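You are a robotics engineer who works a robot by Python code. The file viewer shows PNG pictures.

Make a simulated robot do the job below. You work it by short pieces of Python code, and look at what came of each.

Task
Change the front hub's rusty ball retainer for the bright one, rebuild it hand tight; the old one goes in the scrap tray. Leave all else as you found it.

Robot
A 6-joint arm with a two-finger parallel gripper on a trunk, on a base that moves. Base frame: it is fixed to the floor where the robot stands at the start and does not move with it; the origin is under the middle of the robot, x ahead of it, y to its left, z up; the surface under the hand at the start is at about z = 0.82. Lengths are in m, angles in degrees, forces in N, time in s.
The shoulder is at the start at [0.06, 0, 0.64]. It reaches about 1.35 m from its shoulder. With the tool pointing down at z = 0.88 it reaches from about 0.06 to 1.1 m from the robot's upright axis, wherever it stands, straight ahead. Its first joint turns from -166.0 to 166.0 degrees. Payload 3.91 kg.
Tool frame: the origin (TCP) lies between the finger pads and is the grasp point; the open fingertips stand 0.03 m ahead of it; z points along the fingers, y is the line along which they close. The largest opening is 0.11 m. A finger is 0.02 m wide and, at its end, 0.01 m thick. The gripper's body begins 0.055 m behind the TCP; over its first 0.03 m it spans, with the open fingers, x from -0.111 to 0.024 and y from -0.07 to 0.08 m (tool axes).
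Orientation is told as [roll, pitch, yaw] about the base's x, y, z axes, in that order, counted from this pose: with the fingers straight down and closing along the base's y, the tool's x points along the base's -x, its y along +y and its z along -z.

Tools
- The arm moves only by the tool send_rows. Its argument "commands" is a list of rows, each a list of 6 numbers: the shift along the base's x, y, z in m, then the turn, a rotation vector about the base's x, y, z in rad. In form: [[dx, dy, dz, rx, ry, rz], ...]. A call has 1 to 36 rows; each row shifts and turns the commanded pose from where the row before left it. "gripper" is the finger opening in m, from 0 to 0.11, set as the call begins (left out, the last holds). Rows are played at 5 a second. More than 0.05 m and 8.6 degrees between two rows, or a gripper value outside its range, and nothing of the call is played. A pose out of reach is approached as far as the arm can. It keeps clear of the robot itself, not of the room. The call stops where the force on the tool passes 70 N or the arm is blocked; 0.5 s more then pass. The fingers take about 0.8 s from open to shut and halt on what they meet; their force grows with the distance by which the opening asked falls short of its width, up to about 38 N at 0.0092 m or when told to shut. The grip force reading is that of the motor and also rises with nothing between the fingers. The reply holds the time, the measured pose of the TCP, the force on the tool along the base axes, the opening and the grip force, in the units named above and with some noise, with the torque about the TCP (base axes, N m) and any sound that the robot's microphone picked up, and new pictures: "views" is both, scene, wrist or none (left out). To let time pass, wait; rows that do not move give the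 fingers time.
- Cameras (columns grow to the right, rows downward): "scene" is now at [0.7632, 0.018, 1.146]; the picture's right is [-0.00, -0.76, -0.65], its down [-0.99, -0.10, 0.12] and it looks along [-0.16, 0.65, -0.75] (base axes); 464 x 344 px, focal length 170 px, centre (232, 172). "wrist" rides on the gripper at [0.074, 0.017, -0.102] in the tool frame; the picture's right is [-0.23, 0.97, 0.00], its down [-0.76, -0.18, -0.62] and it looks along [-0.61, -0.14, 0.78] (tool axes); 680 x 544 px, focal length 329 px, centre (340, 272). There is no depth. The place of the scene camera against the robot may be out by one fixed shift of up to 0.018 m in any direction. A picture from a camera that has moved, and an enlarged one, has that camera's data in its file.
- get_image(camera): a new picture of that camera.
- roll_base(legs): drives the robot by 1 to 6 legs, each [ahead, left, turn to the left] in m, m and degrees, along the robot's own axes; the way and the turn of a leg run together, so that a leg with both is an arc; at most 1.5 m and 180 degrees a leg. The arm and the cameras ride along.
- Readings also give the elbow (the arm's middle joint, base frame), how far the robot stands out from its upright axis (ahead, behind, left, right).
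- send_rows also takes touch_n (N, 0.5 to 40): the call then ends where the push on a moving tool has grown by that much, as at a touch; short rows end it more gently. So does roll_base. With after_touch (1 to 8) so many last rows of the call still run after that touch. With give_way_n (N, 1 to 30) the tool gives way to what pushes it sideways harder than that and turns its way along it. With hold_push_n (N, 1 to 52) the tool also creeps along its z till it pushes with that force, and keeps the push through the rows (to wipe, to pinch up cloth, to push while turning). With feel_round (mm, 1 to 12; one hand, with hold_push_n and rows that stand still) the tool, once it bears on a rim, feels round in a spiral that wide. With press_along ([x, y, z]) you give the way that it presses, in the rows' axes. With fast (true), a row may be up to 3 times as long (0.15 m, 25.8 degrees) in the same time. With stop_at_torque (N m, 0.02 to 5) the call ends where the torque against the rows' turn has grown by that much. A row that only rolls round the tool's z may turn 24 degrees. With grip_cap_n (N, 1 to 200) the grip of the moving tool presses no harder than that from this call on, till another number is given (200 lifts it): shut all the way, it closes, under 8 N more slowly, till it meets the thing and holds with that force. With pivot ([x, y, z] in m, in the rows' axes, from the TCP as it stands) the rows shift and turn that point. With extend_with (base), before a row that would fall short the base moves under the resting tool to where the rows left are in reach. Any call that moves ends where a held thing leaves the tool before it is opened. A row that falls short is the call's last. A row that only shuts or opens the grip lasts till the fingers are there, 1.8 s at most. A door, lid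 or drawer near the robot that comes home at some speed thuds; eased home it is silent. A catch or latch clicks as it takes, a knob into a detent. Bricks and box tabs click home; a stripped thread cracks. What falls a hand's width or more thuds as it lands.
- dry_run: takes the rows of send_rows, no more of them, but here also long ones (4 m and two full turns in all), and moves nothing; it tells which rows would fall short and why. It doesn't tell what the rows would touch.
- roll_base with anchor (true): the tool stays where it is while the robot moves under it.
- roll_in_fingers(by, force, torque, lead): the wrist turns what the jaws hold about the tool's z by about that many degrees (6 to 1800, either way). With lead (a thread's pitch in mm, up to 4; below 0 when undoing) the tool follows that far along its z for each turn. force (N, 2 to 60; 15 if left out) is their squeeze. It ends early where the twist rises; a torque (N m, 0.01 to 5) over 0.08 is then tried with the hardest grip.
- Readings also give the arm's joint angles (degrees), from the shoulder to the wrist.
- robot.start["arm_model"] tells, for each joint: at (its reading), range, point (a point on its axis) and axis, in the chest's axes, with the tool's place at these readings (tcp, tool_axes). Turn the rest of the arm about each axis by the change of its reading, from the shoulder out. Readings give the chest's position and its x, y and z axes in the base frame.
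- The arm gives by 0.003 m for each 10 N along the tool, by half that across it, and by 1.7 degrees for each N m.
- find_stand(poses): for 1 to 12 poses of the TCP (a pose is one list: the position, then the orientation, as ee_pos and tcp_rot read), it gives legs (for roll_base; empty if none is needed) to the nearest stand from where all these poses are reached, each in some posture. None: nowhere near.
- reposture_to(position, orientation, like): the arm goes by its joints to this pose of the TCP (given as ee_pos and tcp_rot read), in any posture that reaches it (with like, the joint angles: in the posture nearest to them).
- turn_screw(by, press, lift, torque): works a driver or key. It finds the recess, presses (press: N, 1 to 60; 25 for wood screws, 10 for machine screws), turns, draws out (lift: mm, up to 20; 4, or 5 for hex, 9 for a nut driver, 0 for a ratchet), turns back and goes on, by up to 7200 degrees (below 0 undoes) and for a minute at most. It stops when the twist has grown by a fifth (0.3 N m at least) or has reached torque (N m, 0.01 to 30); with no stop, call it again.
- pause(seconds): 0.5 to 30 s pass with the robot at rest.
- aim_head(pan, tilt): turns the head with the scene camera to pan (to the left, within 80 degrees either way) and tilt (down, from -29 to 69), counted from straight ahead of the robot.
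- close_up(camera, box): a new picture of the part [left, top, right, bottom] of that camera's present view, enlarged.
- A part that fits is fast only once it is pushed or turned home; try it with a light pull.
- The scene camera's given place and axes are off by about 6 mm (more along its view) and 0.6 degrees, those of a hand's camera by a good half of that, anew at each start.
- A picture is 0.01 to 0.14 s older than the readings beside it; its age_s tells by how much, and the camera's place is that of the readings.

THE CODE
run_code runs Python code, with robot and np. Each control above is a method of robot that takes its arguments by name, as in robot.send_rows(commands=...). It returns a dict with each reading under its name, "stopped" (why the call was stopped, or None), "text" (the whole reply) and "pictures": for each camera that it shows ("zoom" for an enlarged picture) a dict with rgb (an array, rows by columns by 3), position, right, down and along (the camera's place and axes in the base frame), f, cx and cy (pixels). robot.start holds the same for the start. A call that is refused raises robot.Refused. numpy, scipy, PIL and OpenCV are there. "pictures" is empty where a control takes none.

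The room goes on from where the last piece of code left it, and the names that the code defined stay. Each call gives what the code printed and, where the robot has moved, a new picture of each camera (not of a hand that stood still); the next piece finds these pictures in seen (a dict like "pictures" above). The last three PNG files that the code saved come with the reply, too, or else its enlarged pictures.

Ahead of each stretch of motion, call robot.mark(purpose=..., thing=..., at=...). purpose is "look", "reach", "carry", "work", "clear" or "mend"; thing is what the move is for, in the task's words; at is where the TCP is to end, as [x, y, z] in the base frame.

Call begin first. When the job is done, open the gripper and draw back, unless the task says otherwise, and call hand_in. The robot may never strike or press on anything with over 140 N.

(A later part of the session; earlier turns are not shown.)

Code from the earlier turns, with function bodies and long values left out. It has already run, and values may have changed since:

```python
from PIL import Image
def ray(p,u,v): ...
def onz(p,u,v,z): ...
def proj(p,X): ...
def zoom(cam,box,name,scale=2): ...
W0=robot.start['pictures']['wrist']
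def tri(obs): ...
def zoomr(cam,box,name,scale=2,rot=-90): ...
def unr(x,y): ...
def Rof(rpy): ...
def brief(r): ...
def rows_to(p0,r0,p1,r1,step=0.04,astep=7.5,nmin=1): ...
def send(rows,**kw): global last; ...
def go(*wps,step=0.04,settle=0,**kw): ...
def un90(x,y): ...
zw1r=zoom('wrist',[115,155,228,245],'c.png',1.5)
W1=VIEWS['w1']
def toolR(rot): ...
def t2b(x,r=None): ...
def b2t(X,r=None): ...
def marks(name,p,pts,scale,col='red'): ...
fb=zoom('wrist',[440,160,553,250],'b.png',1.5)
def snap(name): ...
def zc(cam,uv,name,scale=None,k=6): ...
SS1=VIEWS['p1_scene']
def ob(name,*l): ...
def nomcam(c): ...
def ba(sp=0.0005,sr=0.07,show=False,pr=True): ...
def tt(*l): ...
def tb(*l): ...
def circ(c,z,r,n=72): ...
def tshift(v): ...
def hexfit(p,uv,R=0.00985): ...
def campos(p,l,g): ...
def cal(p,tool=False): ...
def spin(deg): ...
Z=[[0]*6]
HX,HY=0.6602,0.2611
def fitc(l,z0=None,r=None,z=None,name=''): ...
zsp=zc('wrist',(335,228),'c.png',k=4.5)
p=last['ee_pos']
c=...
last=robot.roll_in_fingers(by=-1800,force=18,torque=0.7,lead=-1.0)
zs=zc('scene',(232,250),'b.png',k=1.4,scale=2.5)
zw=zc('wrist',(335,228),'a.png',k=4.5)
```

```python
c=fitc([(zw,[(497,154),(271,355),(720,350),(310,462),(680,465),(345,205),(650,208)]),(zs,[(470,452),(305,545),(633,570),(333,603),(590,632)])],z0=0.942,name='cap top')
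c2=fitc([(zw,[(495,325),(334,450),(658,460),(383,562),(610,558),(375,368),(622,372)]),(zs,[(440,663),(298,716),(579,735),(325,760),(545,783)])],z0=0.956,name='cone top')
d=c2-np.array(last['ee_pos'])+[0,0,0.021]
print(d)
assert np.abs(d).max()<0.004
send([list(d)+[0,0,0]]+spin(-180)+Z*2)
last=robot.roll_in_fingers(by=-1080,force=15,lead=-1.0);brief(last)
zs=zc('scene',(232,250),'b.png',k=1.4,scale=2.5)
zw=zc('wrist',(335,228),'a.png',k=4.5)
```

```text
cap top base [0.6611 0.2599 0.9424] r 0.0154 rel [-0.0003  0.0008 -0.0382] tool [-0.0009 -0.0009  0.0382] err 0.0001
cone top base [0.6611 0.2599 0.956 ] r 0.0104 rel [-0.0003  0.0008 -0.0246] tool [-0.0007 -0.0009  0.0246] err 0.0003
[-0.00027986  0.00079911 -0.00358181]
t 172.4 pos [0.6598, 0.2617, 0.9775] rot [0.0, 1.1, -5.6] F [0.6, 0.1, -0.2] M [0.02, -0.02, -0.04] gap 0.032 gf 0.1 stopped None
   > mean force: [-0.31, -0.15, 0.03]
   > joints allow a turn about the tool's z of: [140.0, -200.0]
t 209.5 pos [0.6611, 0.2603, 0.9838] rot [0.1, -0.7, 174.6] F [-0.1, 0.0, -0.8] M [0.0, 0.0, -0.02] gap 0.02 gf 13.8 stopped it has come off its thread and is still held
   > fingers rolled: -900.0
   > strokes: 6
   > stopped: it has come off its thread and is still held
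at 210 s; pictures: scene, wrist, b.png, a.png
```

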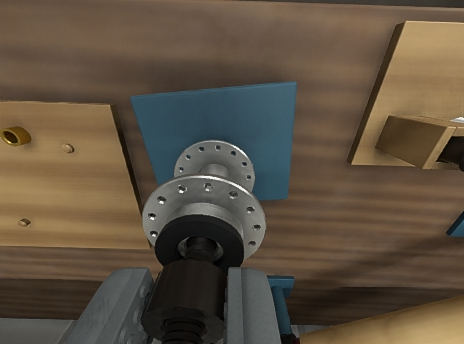

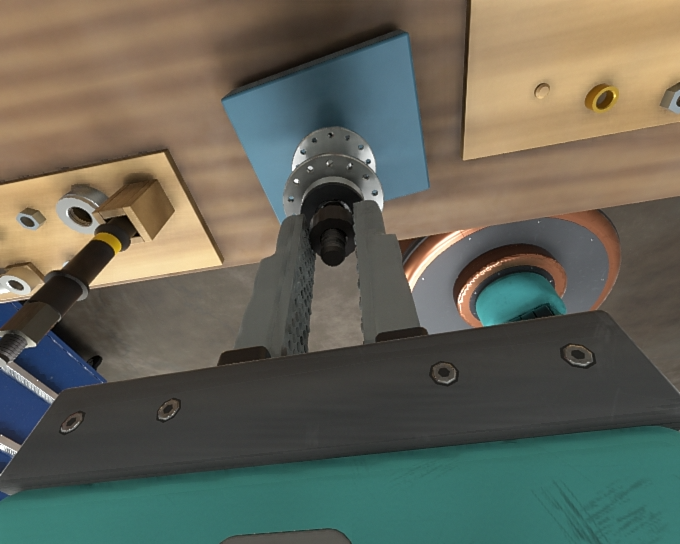

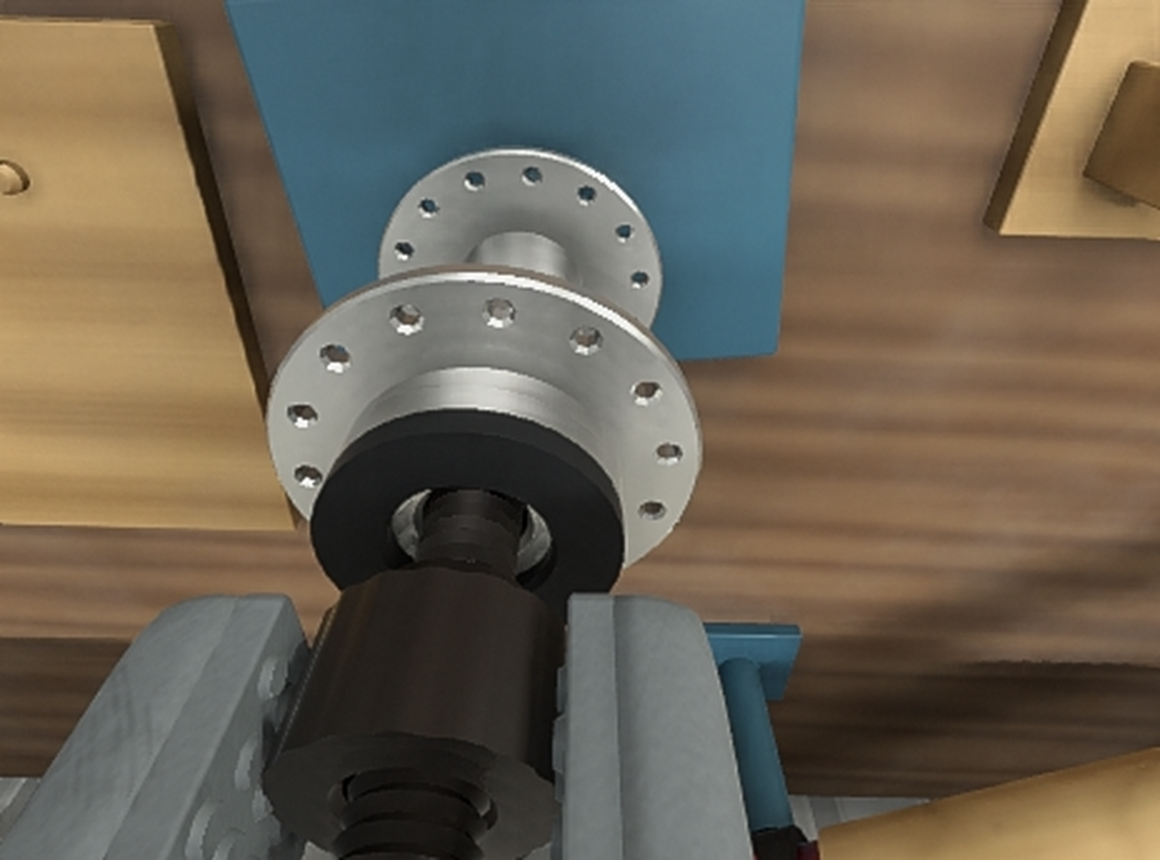

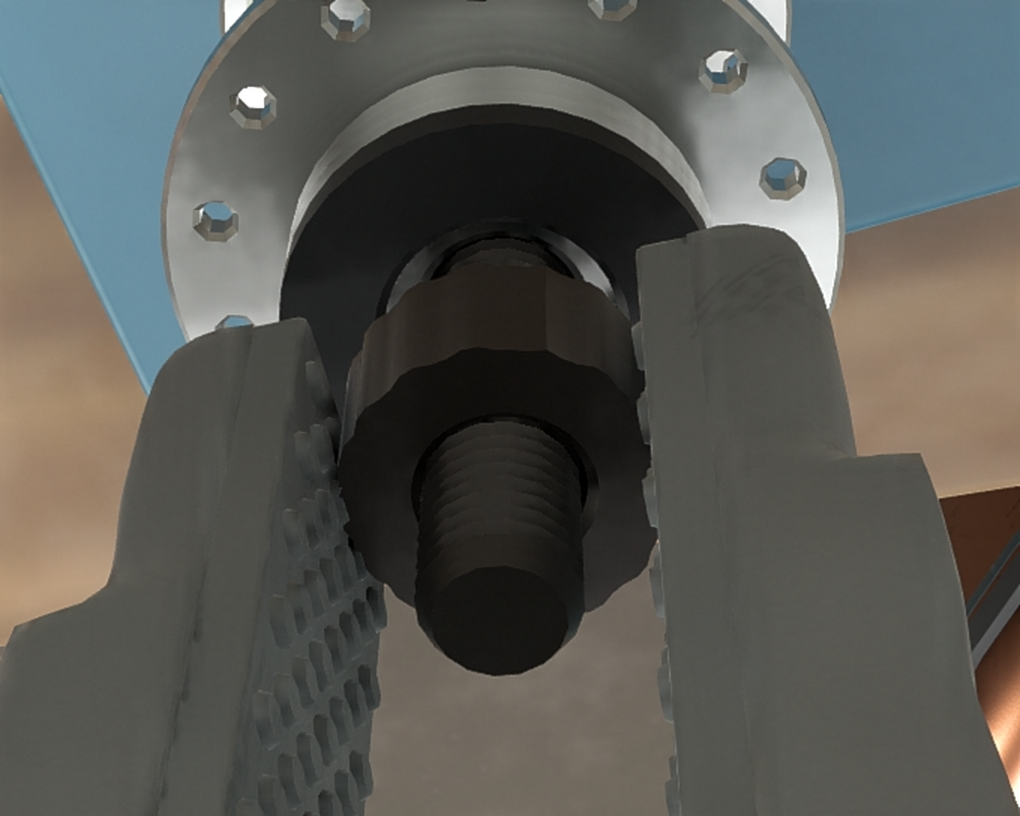

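```python
robot.mark(purpose='carry',thing='front hub cone',at=[0.66,0.0,0.863])
send([[0,0,0.003,0,0,0]]+[[0,0,0.005,0,0,0]]*8,touch_n=8)
zs=zc('scene',(232,250),'b.png',k=1.4,scale=2.5)
zw=zc('wrist',(335,228),'a.png',k=4.5)
def gam(n,g=0.6):
    a=np.array(Image.open(n))/255.;Image.fromarray((a**g*255).astype(np.uint8)).save(n)
gam('a.png');gam('b.png')
```

```text
t 211.8 pos [0.6612, 0.2604, 1.0278] rot [0.0, -0.8, 174.6] F [0.1, 0.8, -0.4] M [0.02, 0.0, 0.0] gap 0.0195 gf 36.4 stopped None
   > joints allow a turn about the tool's z of: [320.0, -20.0]
at 212 s; pictures: scene, wrist, a.png, b.png
```

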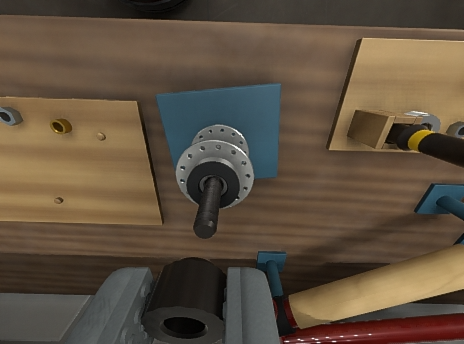

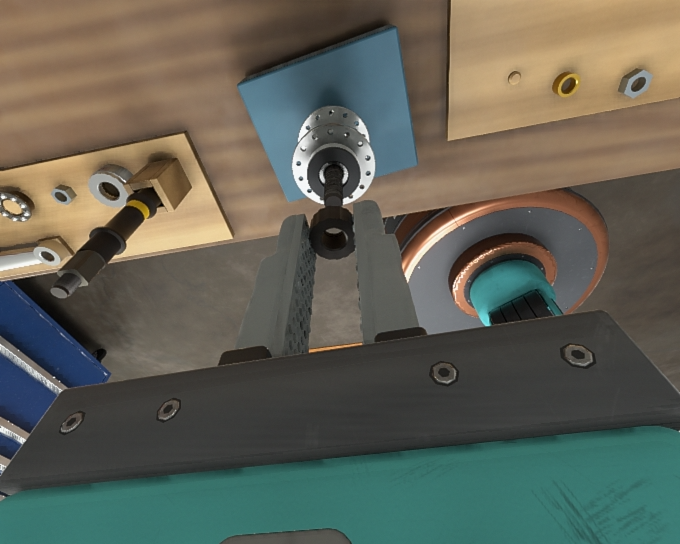

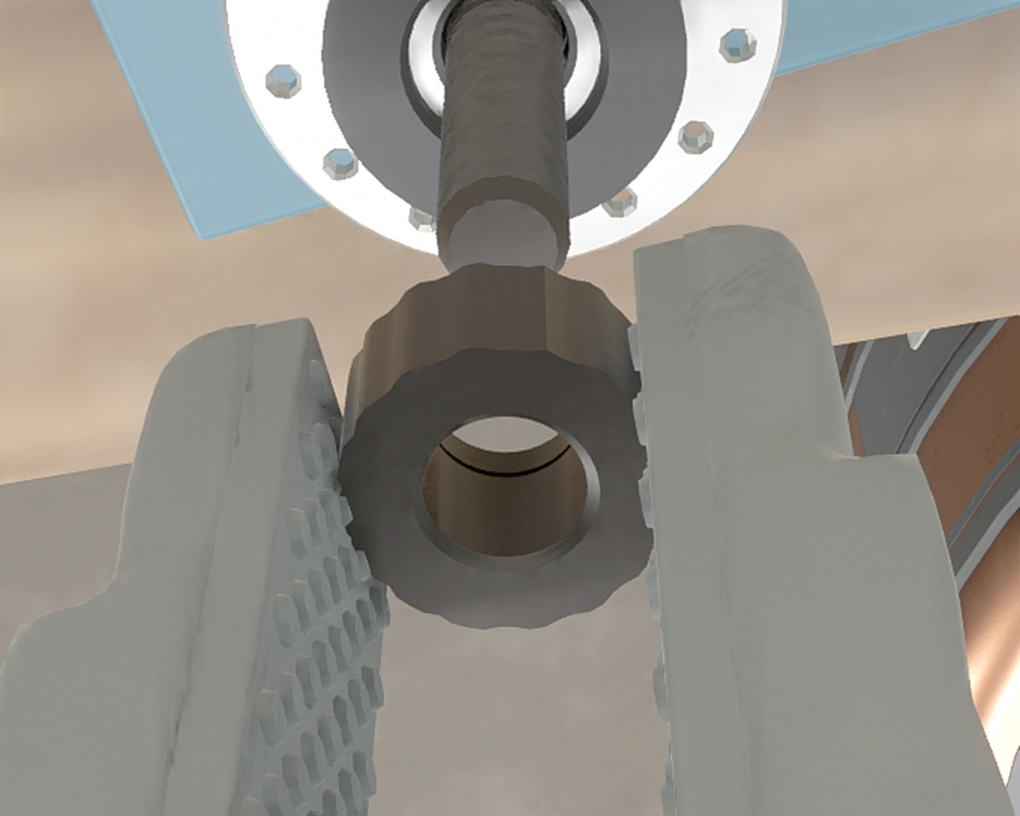

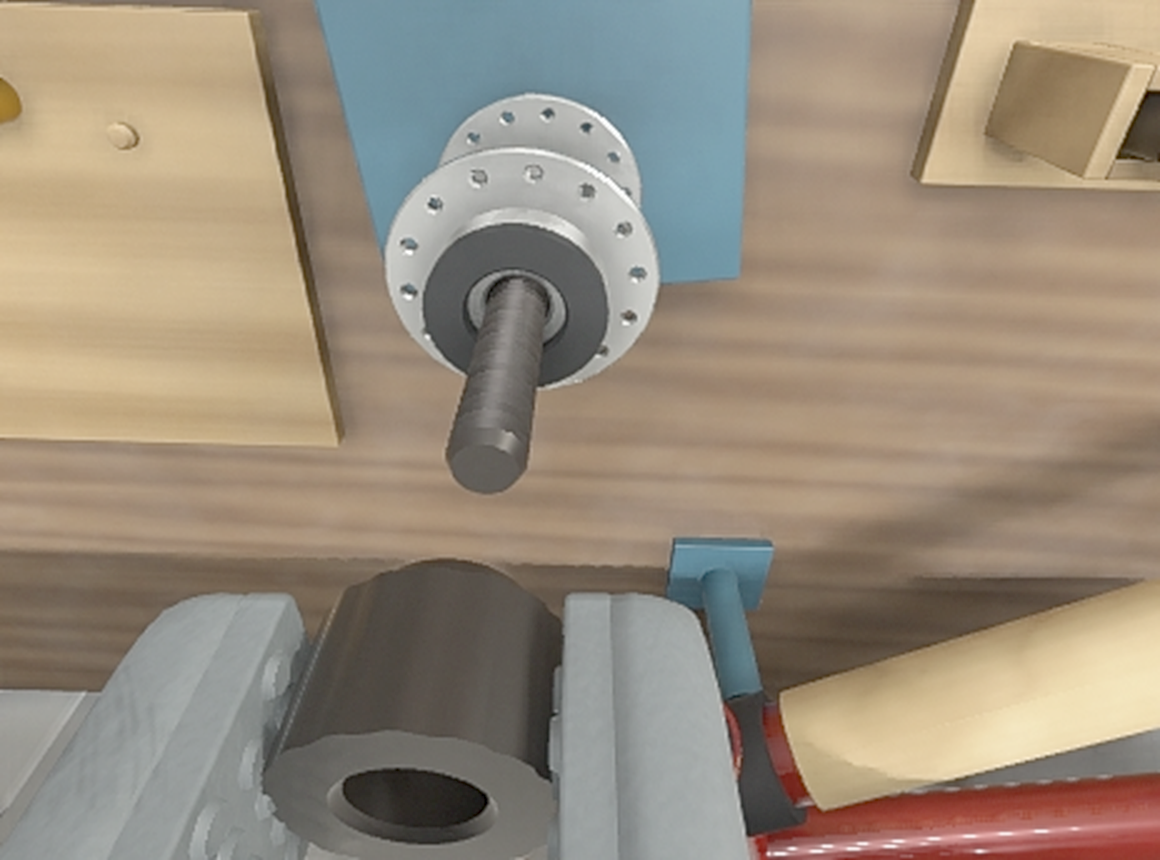

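```python
print('white corner',tb((W0,47,348),(W1,6,376)),'wood corner',tb((W0,61,332),(W1,17,366)))
q=cal(W0)
for uv in((300,323),(670,290)): print(onz(q,*uv,1.01))
fitc([(zw,[(505,349),(339,490),(510,628),(385,585),(630,575),(380,395),(620,385)]),(zs,[(410,732),(263,780),(290,827),(530,840),(540,775)])],name='cone top')
go(([0.657,0.04,0.99],[0,0,125],0.04),([0.655,0.0,0.872],[0,0,120],0.035),settle=1)
send([[0,0,-0.002,0,0,0]]*8,touch_n=2.5)
zs=zc('scene',(232,250),'b.png',k=1.4,scale=2.5)
```

```text
white corner (array([ 0.7641, -0.3364,  1.0165]), [0.0016, 0.0016]) wood corner (array([ 0.7695, -0.3442,  0.9931]), [0.0007, 0.0007])
[ 0.7916926  -0.11600343  1.01      ]
[0.8206883  0.17560395 1.01      ]
cone top base [0.6606 0.2604 1.007 ] r 0.0102 rel [-0.0006 -0.     -0.0208] tool [-0.0003  0.0001  0.0208] err 0.0006
t 215.7 pos [0.656, 0.0001, 0.8701] rot [0.0, 0.1, 120.0] F [-0.8, 0.5, -0.6] M [-0.02, 0.0, -0.01] gap 0.0195 gf 36.6 stopped None
   > joints allow a turn about the tool's z of: [290.0, -50.0]
t 217.4 pos [0.6558, -0.0002, 0.8625] rot [-0.1, 0.0, 120.0] F [0.3, 0.9, 0.1] M [0.03, -0.01, -0.03] gap 0.0195 gf 36.9 stopped stopped in row 6: the force on the tool changed by as much as was asked; the commanded pose now lies on the row's line, as far along as the tool got
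   > joints allow a turn about the tool's z of: [290.0, -50.0]
   > stopped in row 6: the force on the tool changed by as much as was asked; the commanded pose now lies on the row's line, as far along as the tool got
at 217 s; pictures: scene, wrist, b.png
```

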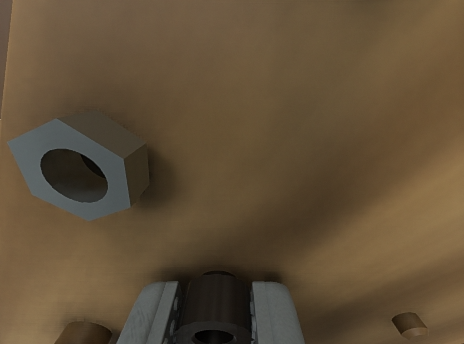

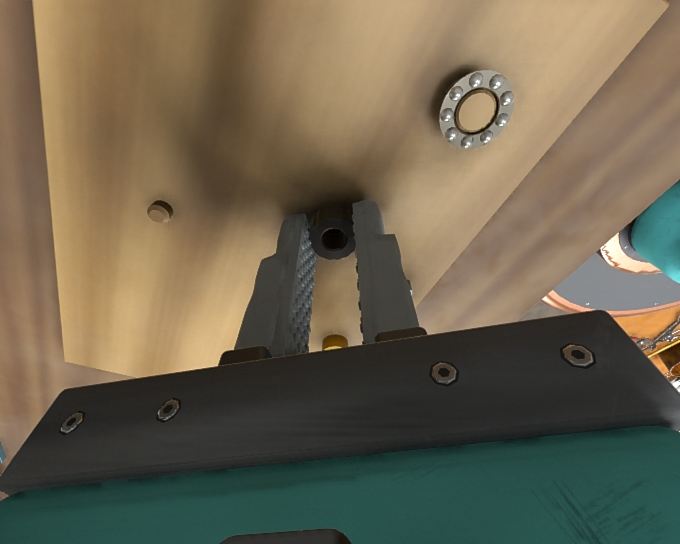

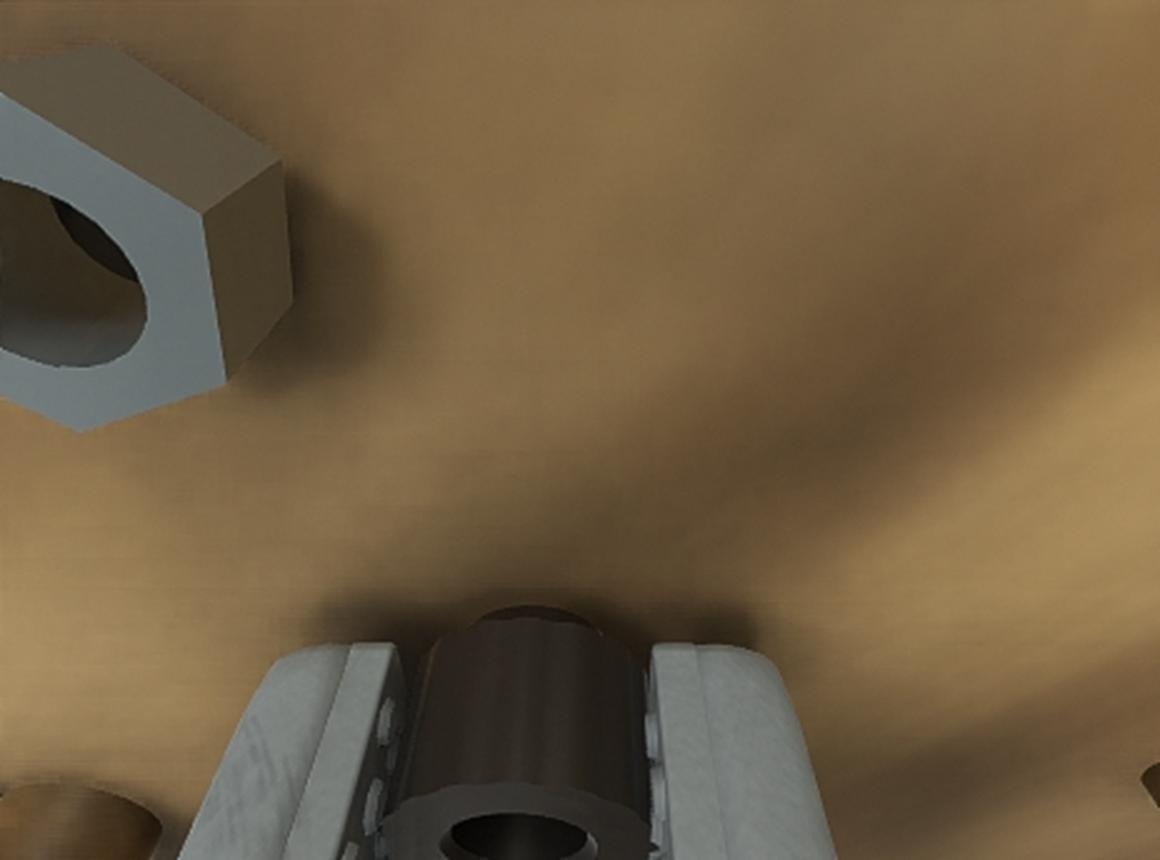

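```python
CONE=dict(pos=last['ee_pos'],yaw=120.0)
zr=zc('wrist',(476,110),'c.png',k=5.5)
robot.mark(purpose='clear',thing='front hub cone',at=[0.656,0.0,0.89])
send(Z*2,gripper=0.044)
zcn=zc('wrist',(335,228),'d.png',k=4.5)
robot.mark(purpose='reach',thing='front hub shell',at=[HX,HY,0.963])
HX,HY=0.6606,0.2605
p=last['ee_pos']
go(([p[0],p[1],0.895],last['tcp_rot'],0.02),([0.657,0.09,1.02],[0,0,122],0.04),([HX,HY,1.025],[0,0,125],0.04),([HX,HY,0.9635],[0,0,125],0.016),settle=2)
Image.open('c.png').save('c2.png')
zs=zc('scene',(232,250),'b.png',k=1.4,scale=2.5)
zw=zc('wrist',(335,228),'a.png',k=4)
```

```text
t 218.2 pos [0.6553, 0.0001, 0.8623] rot [0.0, 0.0, 120.0] F [-0.1, 0.0, 0.3] M [0.0, 0.0, 0.01] gap 0.0445 gf 0.1 stopped None
   > mean force: [-0.06, 0.17, 0.27]
   > joints allow a turn about the tool's z of: [290.0, -50.0]
t 223.2 pos [0.66, 0.2598, 0.9639] rot [0.2, 0.4, 125.2] F [-1.1, 0.0, -0.1] M [0.02, 0.01, 0.0] gap 0.0445 gf 0.0 stopped None
   > mean force: [0.16, -0.13, 0.16]
   > joints allow a turn about the tool's z of: [270.0, -70.0]
at 223 s; pictures: scene, wrist, c2.png, b.png, a.png
```

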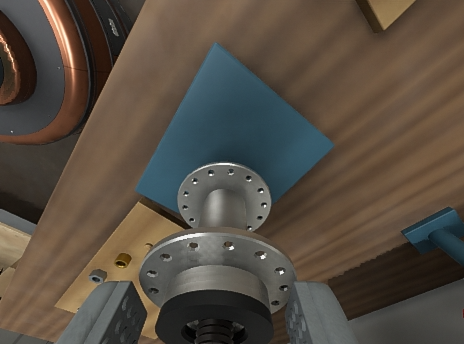

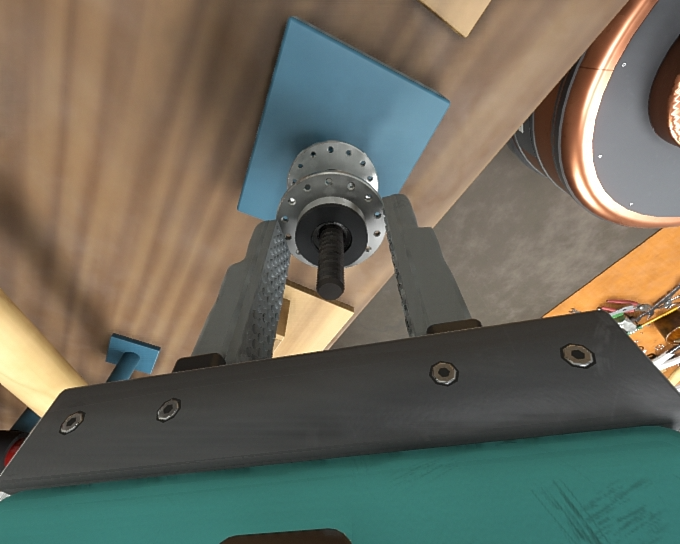

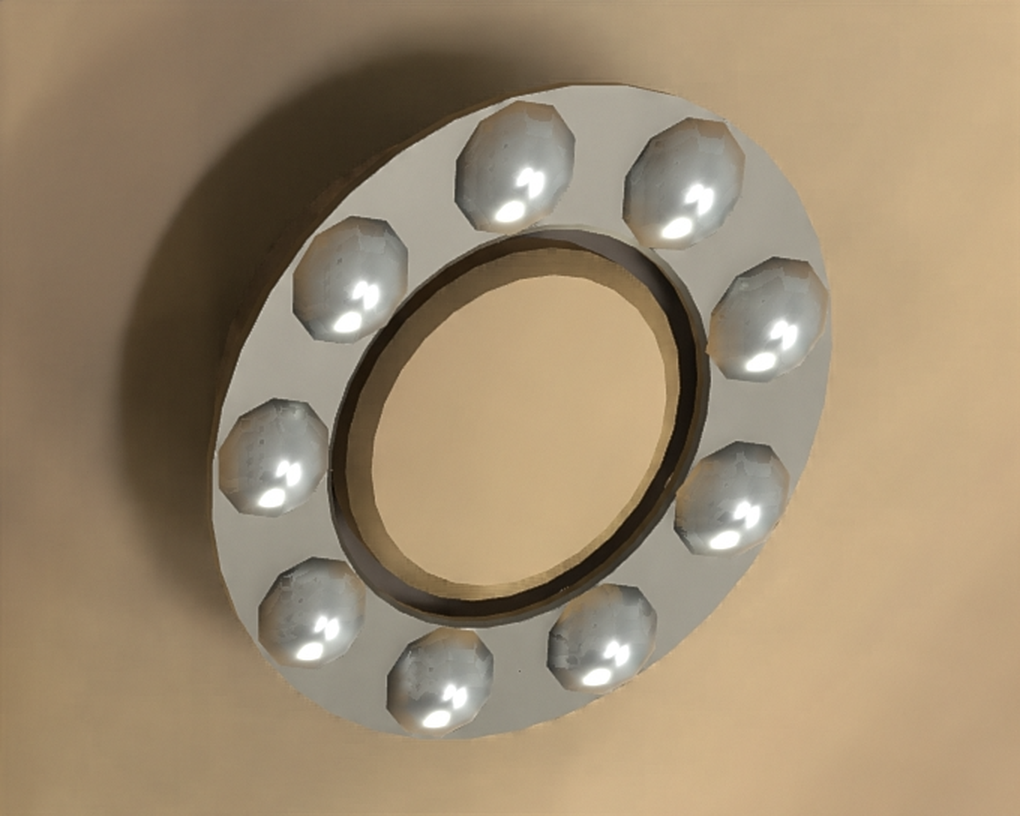

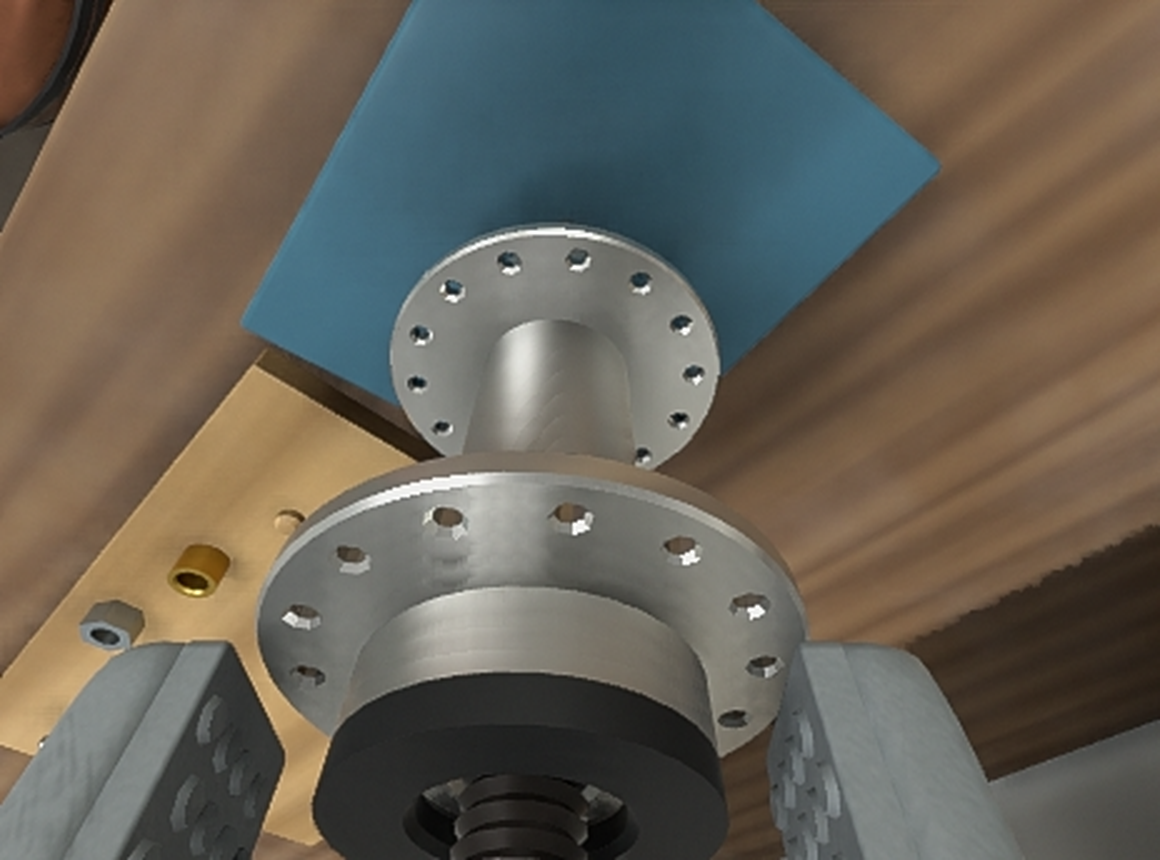

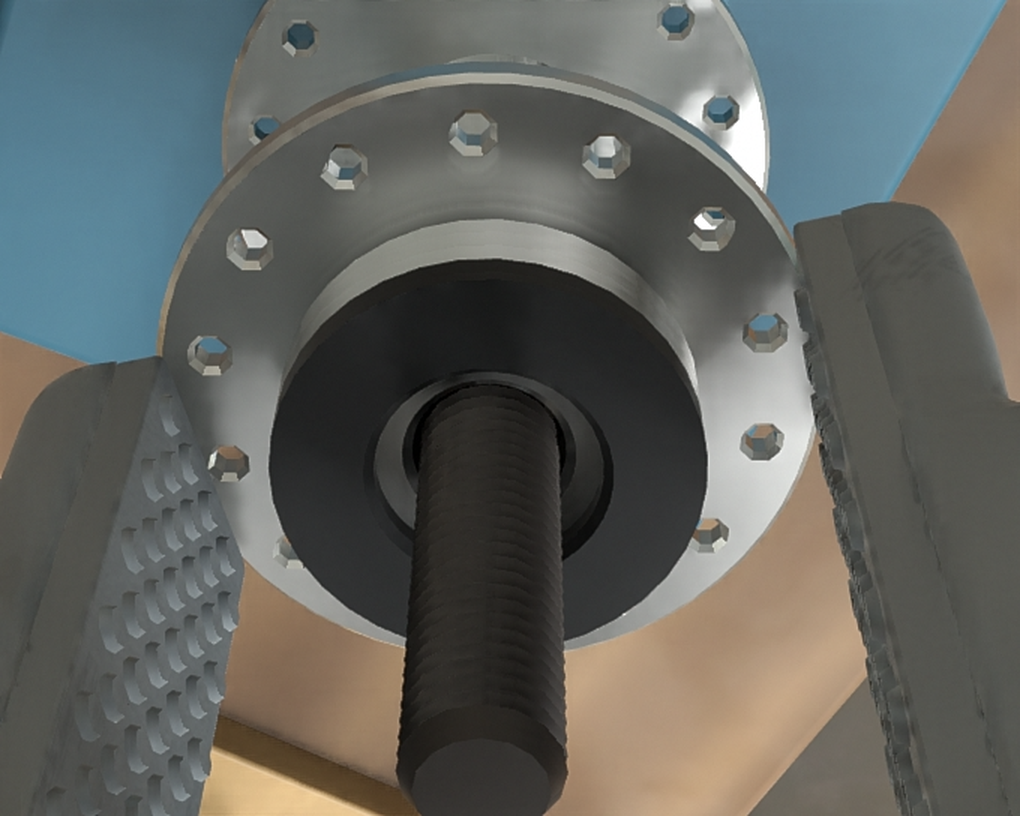

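```python
zsH0,zwH0=zs,zw
c=fitc([(zw,[(490,277),(270,462),(707,465),(320,582),(650,590),(340,330),(640,330)]),(zs,[(520,724),(313,815),(727,825)])],z0=0.942,name='cap top')
fitc([(zw,[(222,140),(770,150)]),(zs,[(555,232),(391,355),(720,365),(432,447),(670,456)])],z0=0.89,name='lower flange')
RET=fitc([(zr,[(600,85),(831,320),(450,739),(214,480),(760,545),(300,700),(780,165),(330,215),(600,700)]),(zw1r,[(490,343),(433,392),(530,477),(583,430),(452,442),(560,372)])],z0=0.84,name='retainer outer')
fitc([(zr,[(560,228),(709,370),(480,627),(331,470),(395,308),(650,535)])],z=RET[2],name='retainer inner')
Image.open('d.png').save('a.png')
```

```text
cap top base [0.6605 0.2606 0.9424] r 0.0155 rel [ 0.0005  0.0008 -0.0215] tool [-0.0005 -0.001   0.0215] err 0.0002
lower flange base [0.6607 0.2602 0.8897] r 0.025 rel [ 0.0007  0.0004 -0.0742] tool [-0.0004 -0.001   0.0742] err 0.0002
retainer outer base [ 0.6231 -0.0612  0.8379] r 0.0124 rel [-0.0327 -0.061  -0.0246] tool [0.0365 0.0589 0.0245] err 0.0008
retainer inner base [ 0.6232 -0.061   0.8379] r 0.0076 rel [-0.0326 -0.0608 -0.0246] tool [0.0364 0.0587 0.0245] err 0.0001
at 223 s; pictures: a.png
```

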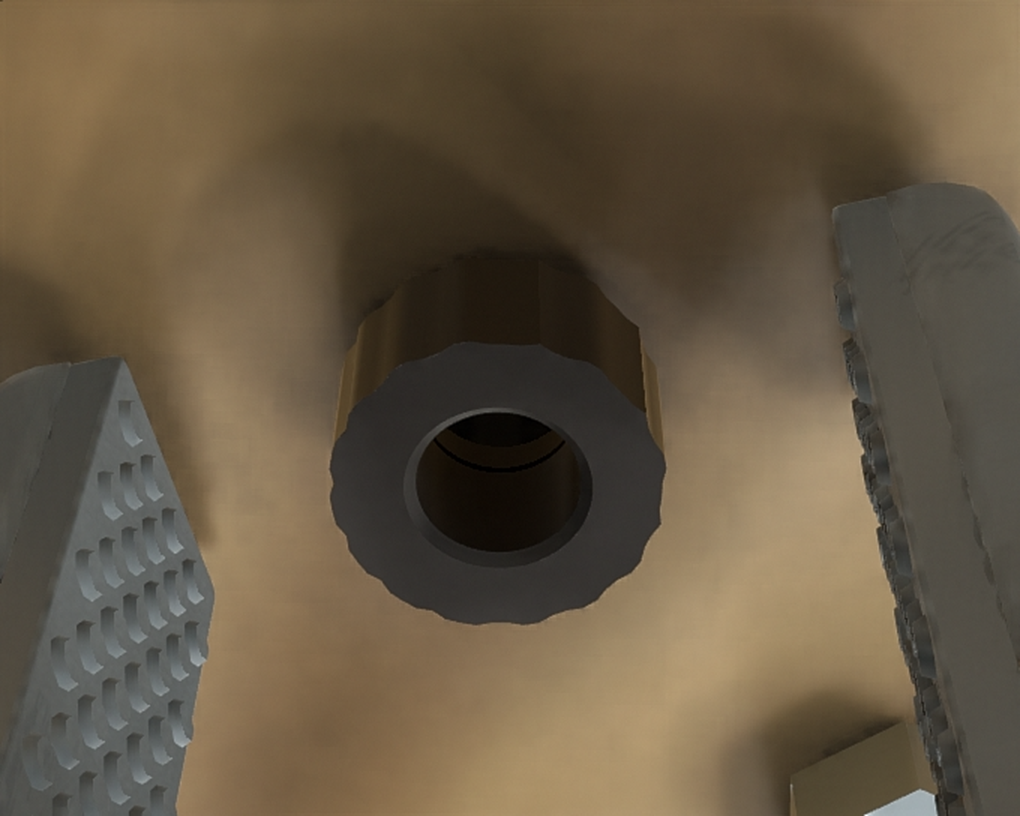

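```python
def level(yaw=None):
    ro=last['tcp_rot'];return list((Rof([0,0,ro[2] if yaw is None else yaw])*Rof(ro).inv()).as_rotvec())
send([[0.0005,0.0007,-0.0003]+level()]+Z*5,gripper=0,grip_cap_n=25,pivot=[0,0,-0.025])
HUBGRIP=dict(pos=last['ee_pos'],rot=last['tcp_rot'])
robot.mark(purpose='carry',thing='front hub shell',at=[0.685,0.06,0.915])
send([[0,0,0.002,0,0,0]]+[[0,0,0.005,0,0,0]]*23,touch_n=10)
zs=zc('scene',(232,200),'b.png',k=1.4,scale=2.5)
zw=zc('wrist',(335,170),'a.png',k=2.5)
```

```text
t 224.4 pos [0.6611, 0.2607, 0.9636] rot [0.1, -0.1, 125.1] F [-0.9, -0.1, 1.2] M [-0.03, 0.03, 0.01] gap 0.0303 gf 22.1 stopped None
   > mean force: [0.0, -0.16, 0.5]
   > joints allow a turn about the tool's z of: [270.0, -70.0]
t 229.7 pos [0.6616, 0.2614, 1.0798] rot [0.1, -0.1, 125.1] F [0.6, -0.3, -1.1] M [0.01, -0.02, -0.01] gap 0.0303 gf 22.4 stopped None
   > joints allow a turn about the tool's z of: [270.0, -70.0]
at 230 s; pictures: scene, wrist, b.png, a.png
```

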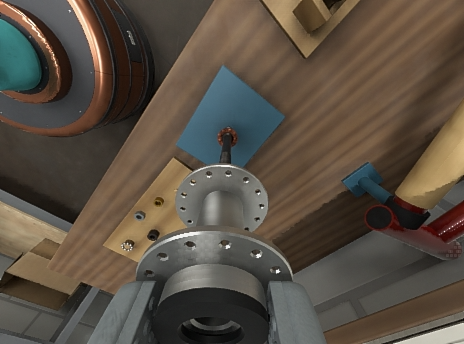

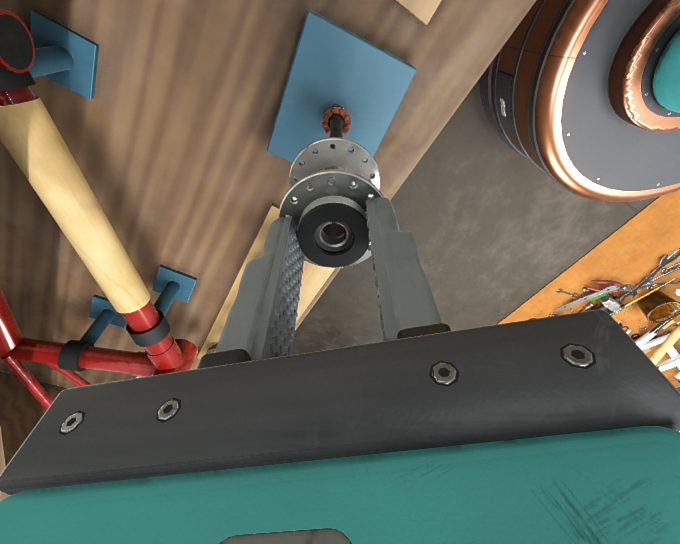

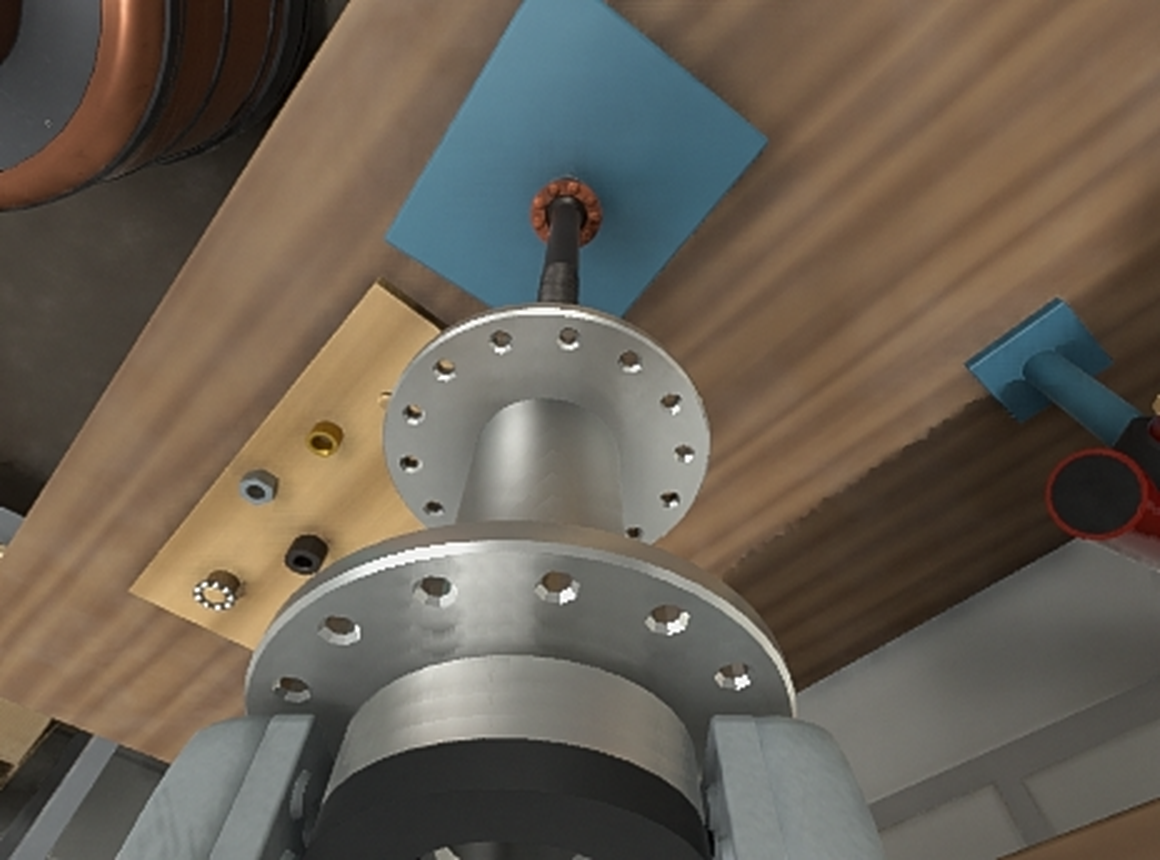

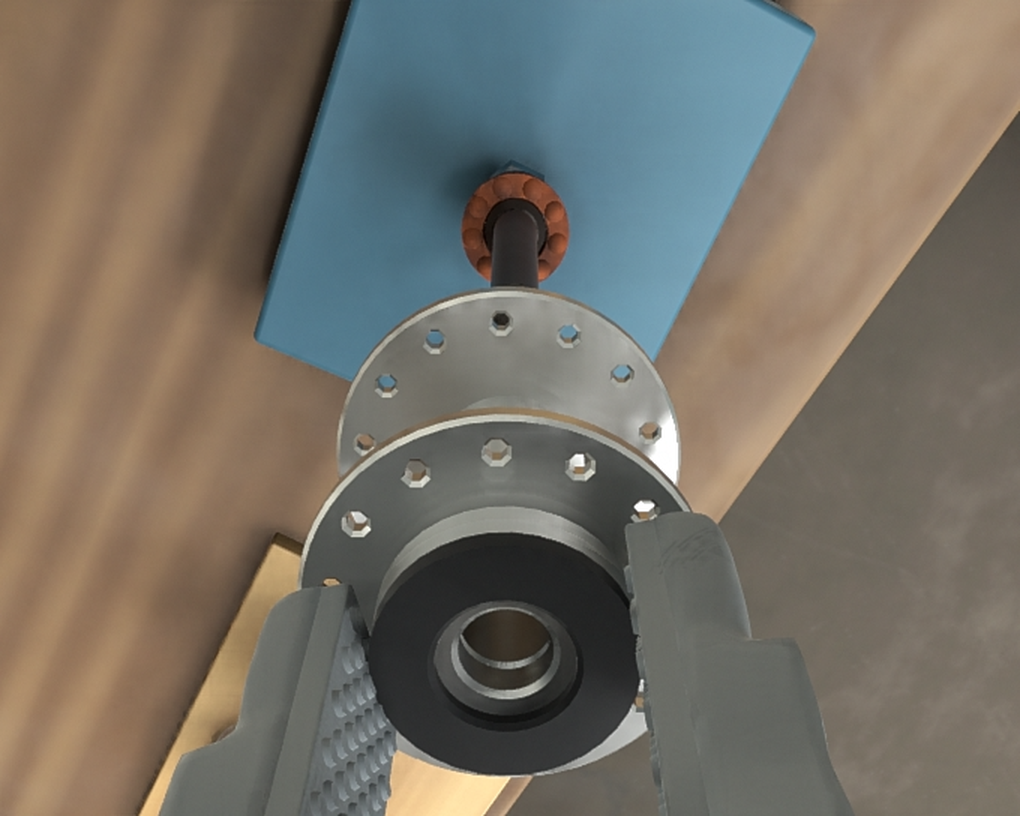

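```python
zsH1,zwH1=zs,zw
zrw=zc('wrist',(337,122),'a.png',k=6)
zrs=zc('scene',(228,138),'b.png',k=6)
go(([0.68,0.12,1.06],[0,0,125],0.04),([0.685,0.062,0.99],[0,0,125],0.035),([0.685,0.062,0.925],[0,0,125],0.02),settle=1)
send([[0,0,-0.002,0,0,0]]*12,touch_n=2.5)
```

```text
t 233.1 pos [0.6837, 0.0607, 0.9274] rot [0.0, -0.1, 125.1] F [1.0, -0.7, -1.1] M [0.01, -0.06, -0.02] gap 0.0303 gf 22.4 stopped None
   > joints allow a turn about the tool's z of: [290.0, -50.0]
t 234.9 pos [0.6851, 0.061, 0.9155] rot [0.0, -0.2, 125.1] F [0.1, 0.5, 0.7] M [0.02, -0.07, 0.0] gap 0.0303 gf 22.2 stopped stopped in row 7: the force on the tool changed by as much as was asked; the commanded pose now lies on the row's line, as far along as the tool got
   > joints allow a turn about the tool's z of: [290.0, -50.0]
   > stopped in row 7: the force on the tool changed by as much as was asked; the commanded pose now lies on the row's line, as far along as the tool got
at 235 s; pictures: scene, wrist, a.png, b.png
```

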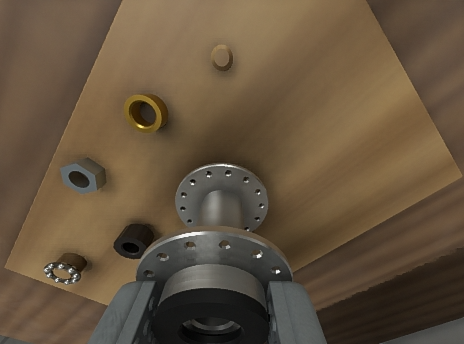

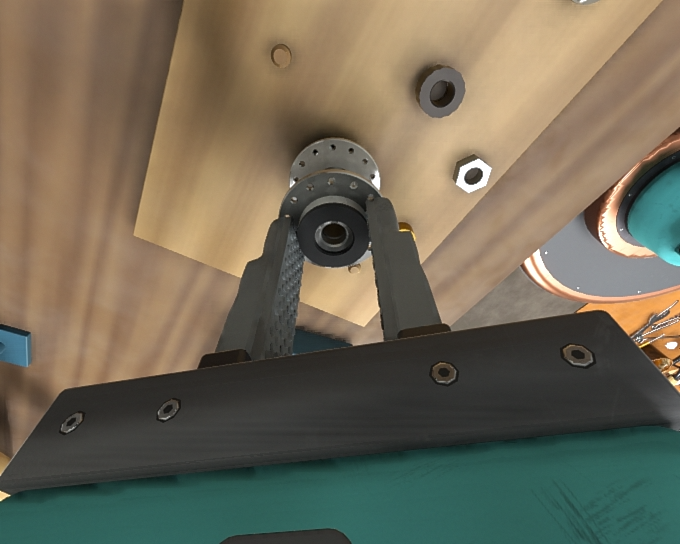

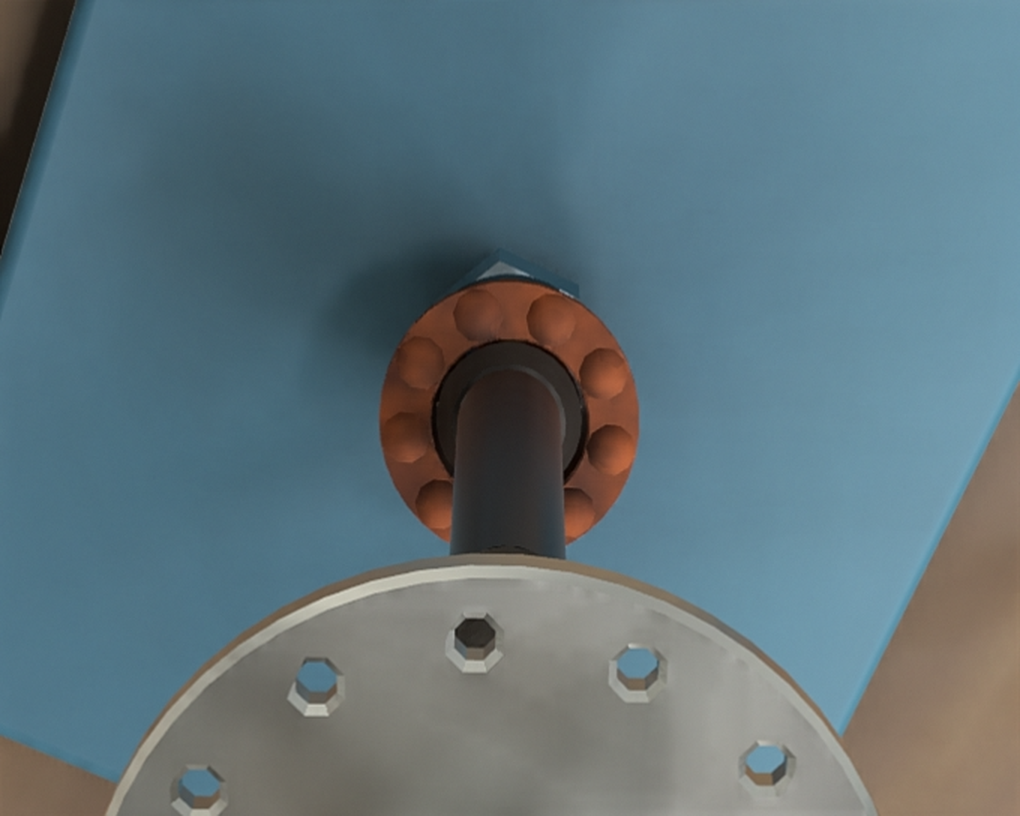

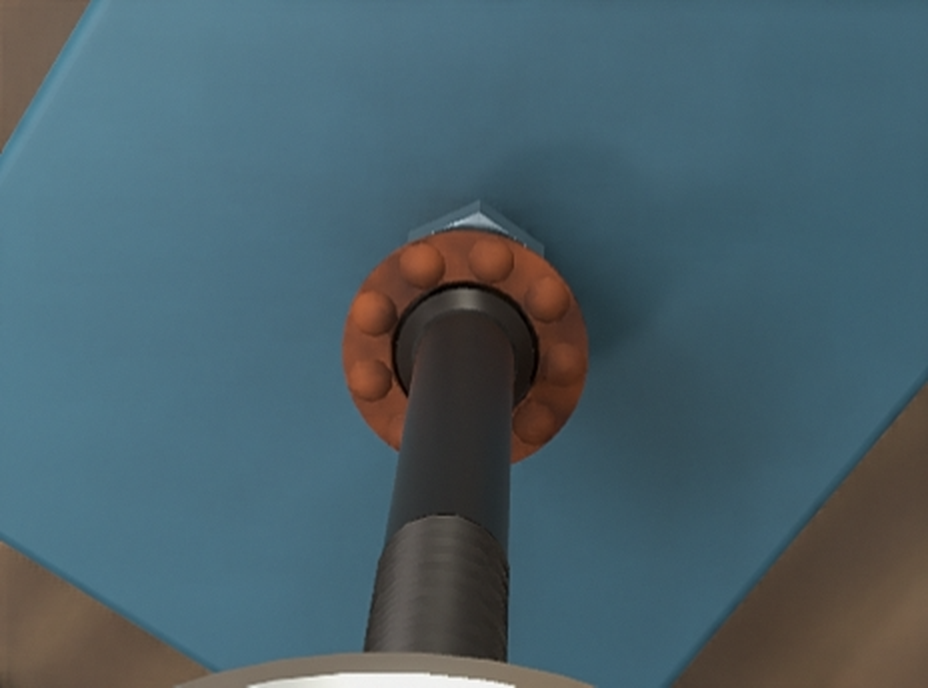

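```python
SHELL=dict(pos=last['ee_pos'],yaw=125.1)
OLD=fitc([(zrw,[(510,280),(380,415),(639,415),(425,521),(600,517),(415,322),(605,322)]),(zrs,[(466,230),(343,348),(589,348),(380,438),(545,446),(380,262),(552,264)])],z0=0.88,name='rusty')
print('spindle top',tb((fb,948,394),(SS1,168,133)) if False else onz(cal(fb),948,394,0.975))
def tcp_for(P,rot,g): return np.array(P)-toolR(rot)@np.array(g)
RT=[0,23,150];G=[0,0,0.0265]
Pold=np.array([HX,HY,OLD[2]-0.0006])
p=last['ee_pos']
w=[([p[0],p[1],0.95],last['tcp_rot'],0.02),([0.67,0.13,1.03],[0,8,135],0.04),(tcp_for([HX,HY,1.0],RT,G),RT,0.035),(tcp_for(Pold+[0,0,0.02],RT,G),RT,0.02)]
def mkrows(w):
    p,ro=last['ee_pos'],last['tcp_rot'];rows=[]
    for q in w: rows+=rows_to(p,ro,q[0],q[1],step=q[2]);p,ro=q[0],q[1]
    return [[float(x) for x in r] for r in rows]
rows=mkrows(w);print(len(rows));print(robot.dry_run(commands=rows)['text'])
print(robot.dry_run(commands=mkrows([(tcp_for(RET,RT,G),RT,0.04)]))['text'])
```

```text
rusty base [0.6607 0.2604 0.8791] r 0.0122 rel [-0.0009 -0.001  -0.2007] tool [0.0006 0.001  0.2007] err 0.0002
spindle top [0.6691428  0.42738726 0.975     ]
18
every row is in reach
every row is in reach
at 235 s; pictures: scene, wrist
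```

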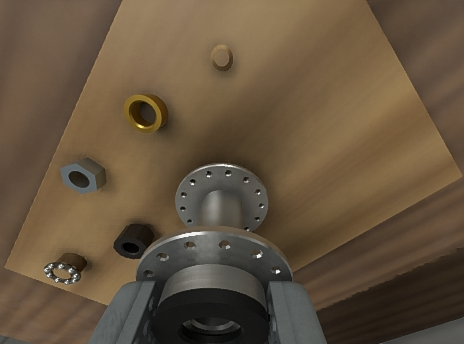

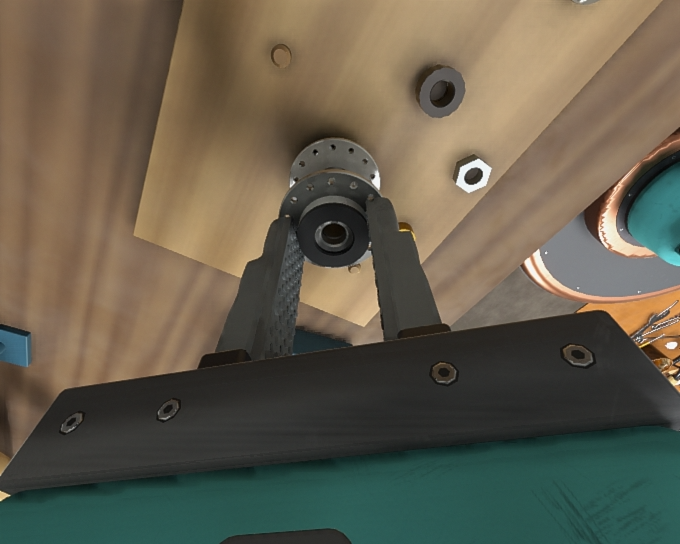

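```python
robot.mark(purpose='clear',thing='front hub shell',at=[0.685,0.061,0.95])
send(Z*2,gripper=0.042)
zsh=zc('wrist',(335,200),'c.png',k=3)
robot.mark(purpose='reach',thing='rusty ball retainer',at=[float(x) for x in tcp_for(Pold,RT,G)])
send(mkrows(w)+Z*2)
zs=zc('scene',(232,250),'b.png',k=1.4,scale=2.5)
zw=zc('wrist',(335,250),'a.png',k=2.5)
```

```text
t 235.7 pos [0.6846, 0.0614, 0.9153] rot [0.1, -0.2, 125.1] F [-0.9, -0.2, 0.7] M [0.0, -0.01, 0.0] gap 0.0423 gf 0.1 stopped None
   > mean force: [0.01, -0.17, 0.12]
   > joints allow a turn about the tool's z of: [290.0, -50.0]
t 239.8 pos [0.6497, 0.2648, 0.9239] rot [-0.3, 22.9, 150.0] F [0.2, 0.3, 0.3] M [0.0, -0.01, -0.01] gap 0.0423 gf 0.0 stopped None
   > mean force: [0.2, 0.1, -0.01]
   > joints allow a turn about the tool's z of: [280.0, -60.0]
at 240 s; pictures: scene, wrist, c.png, b.png, a.png
```

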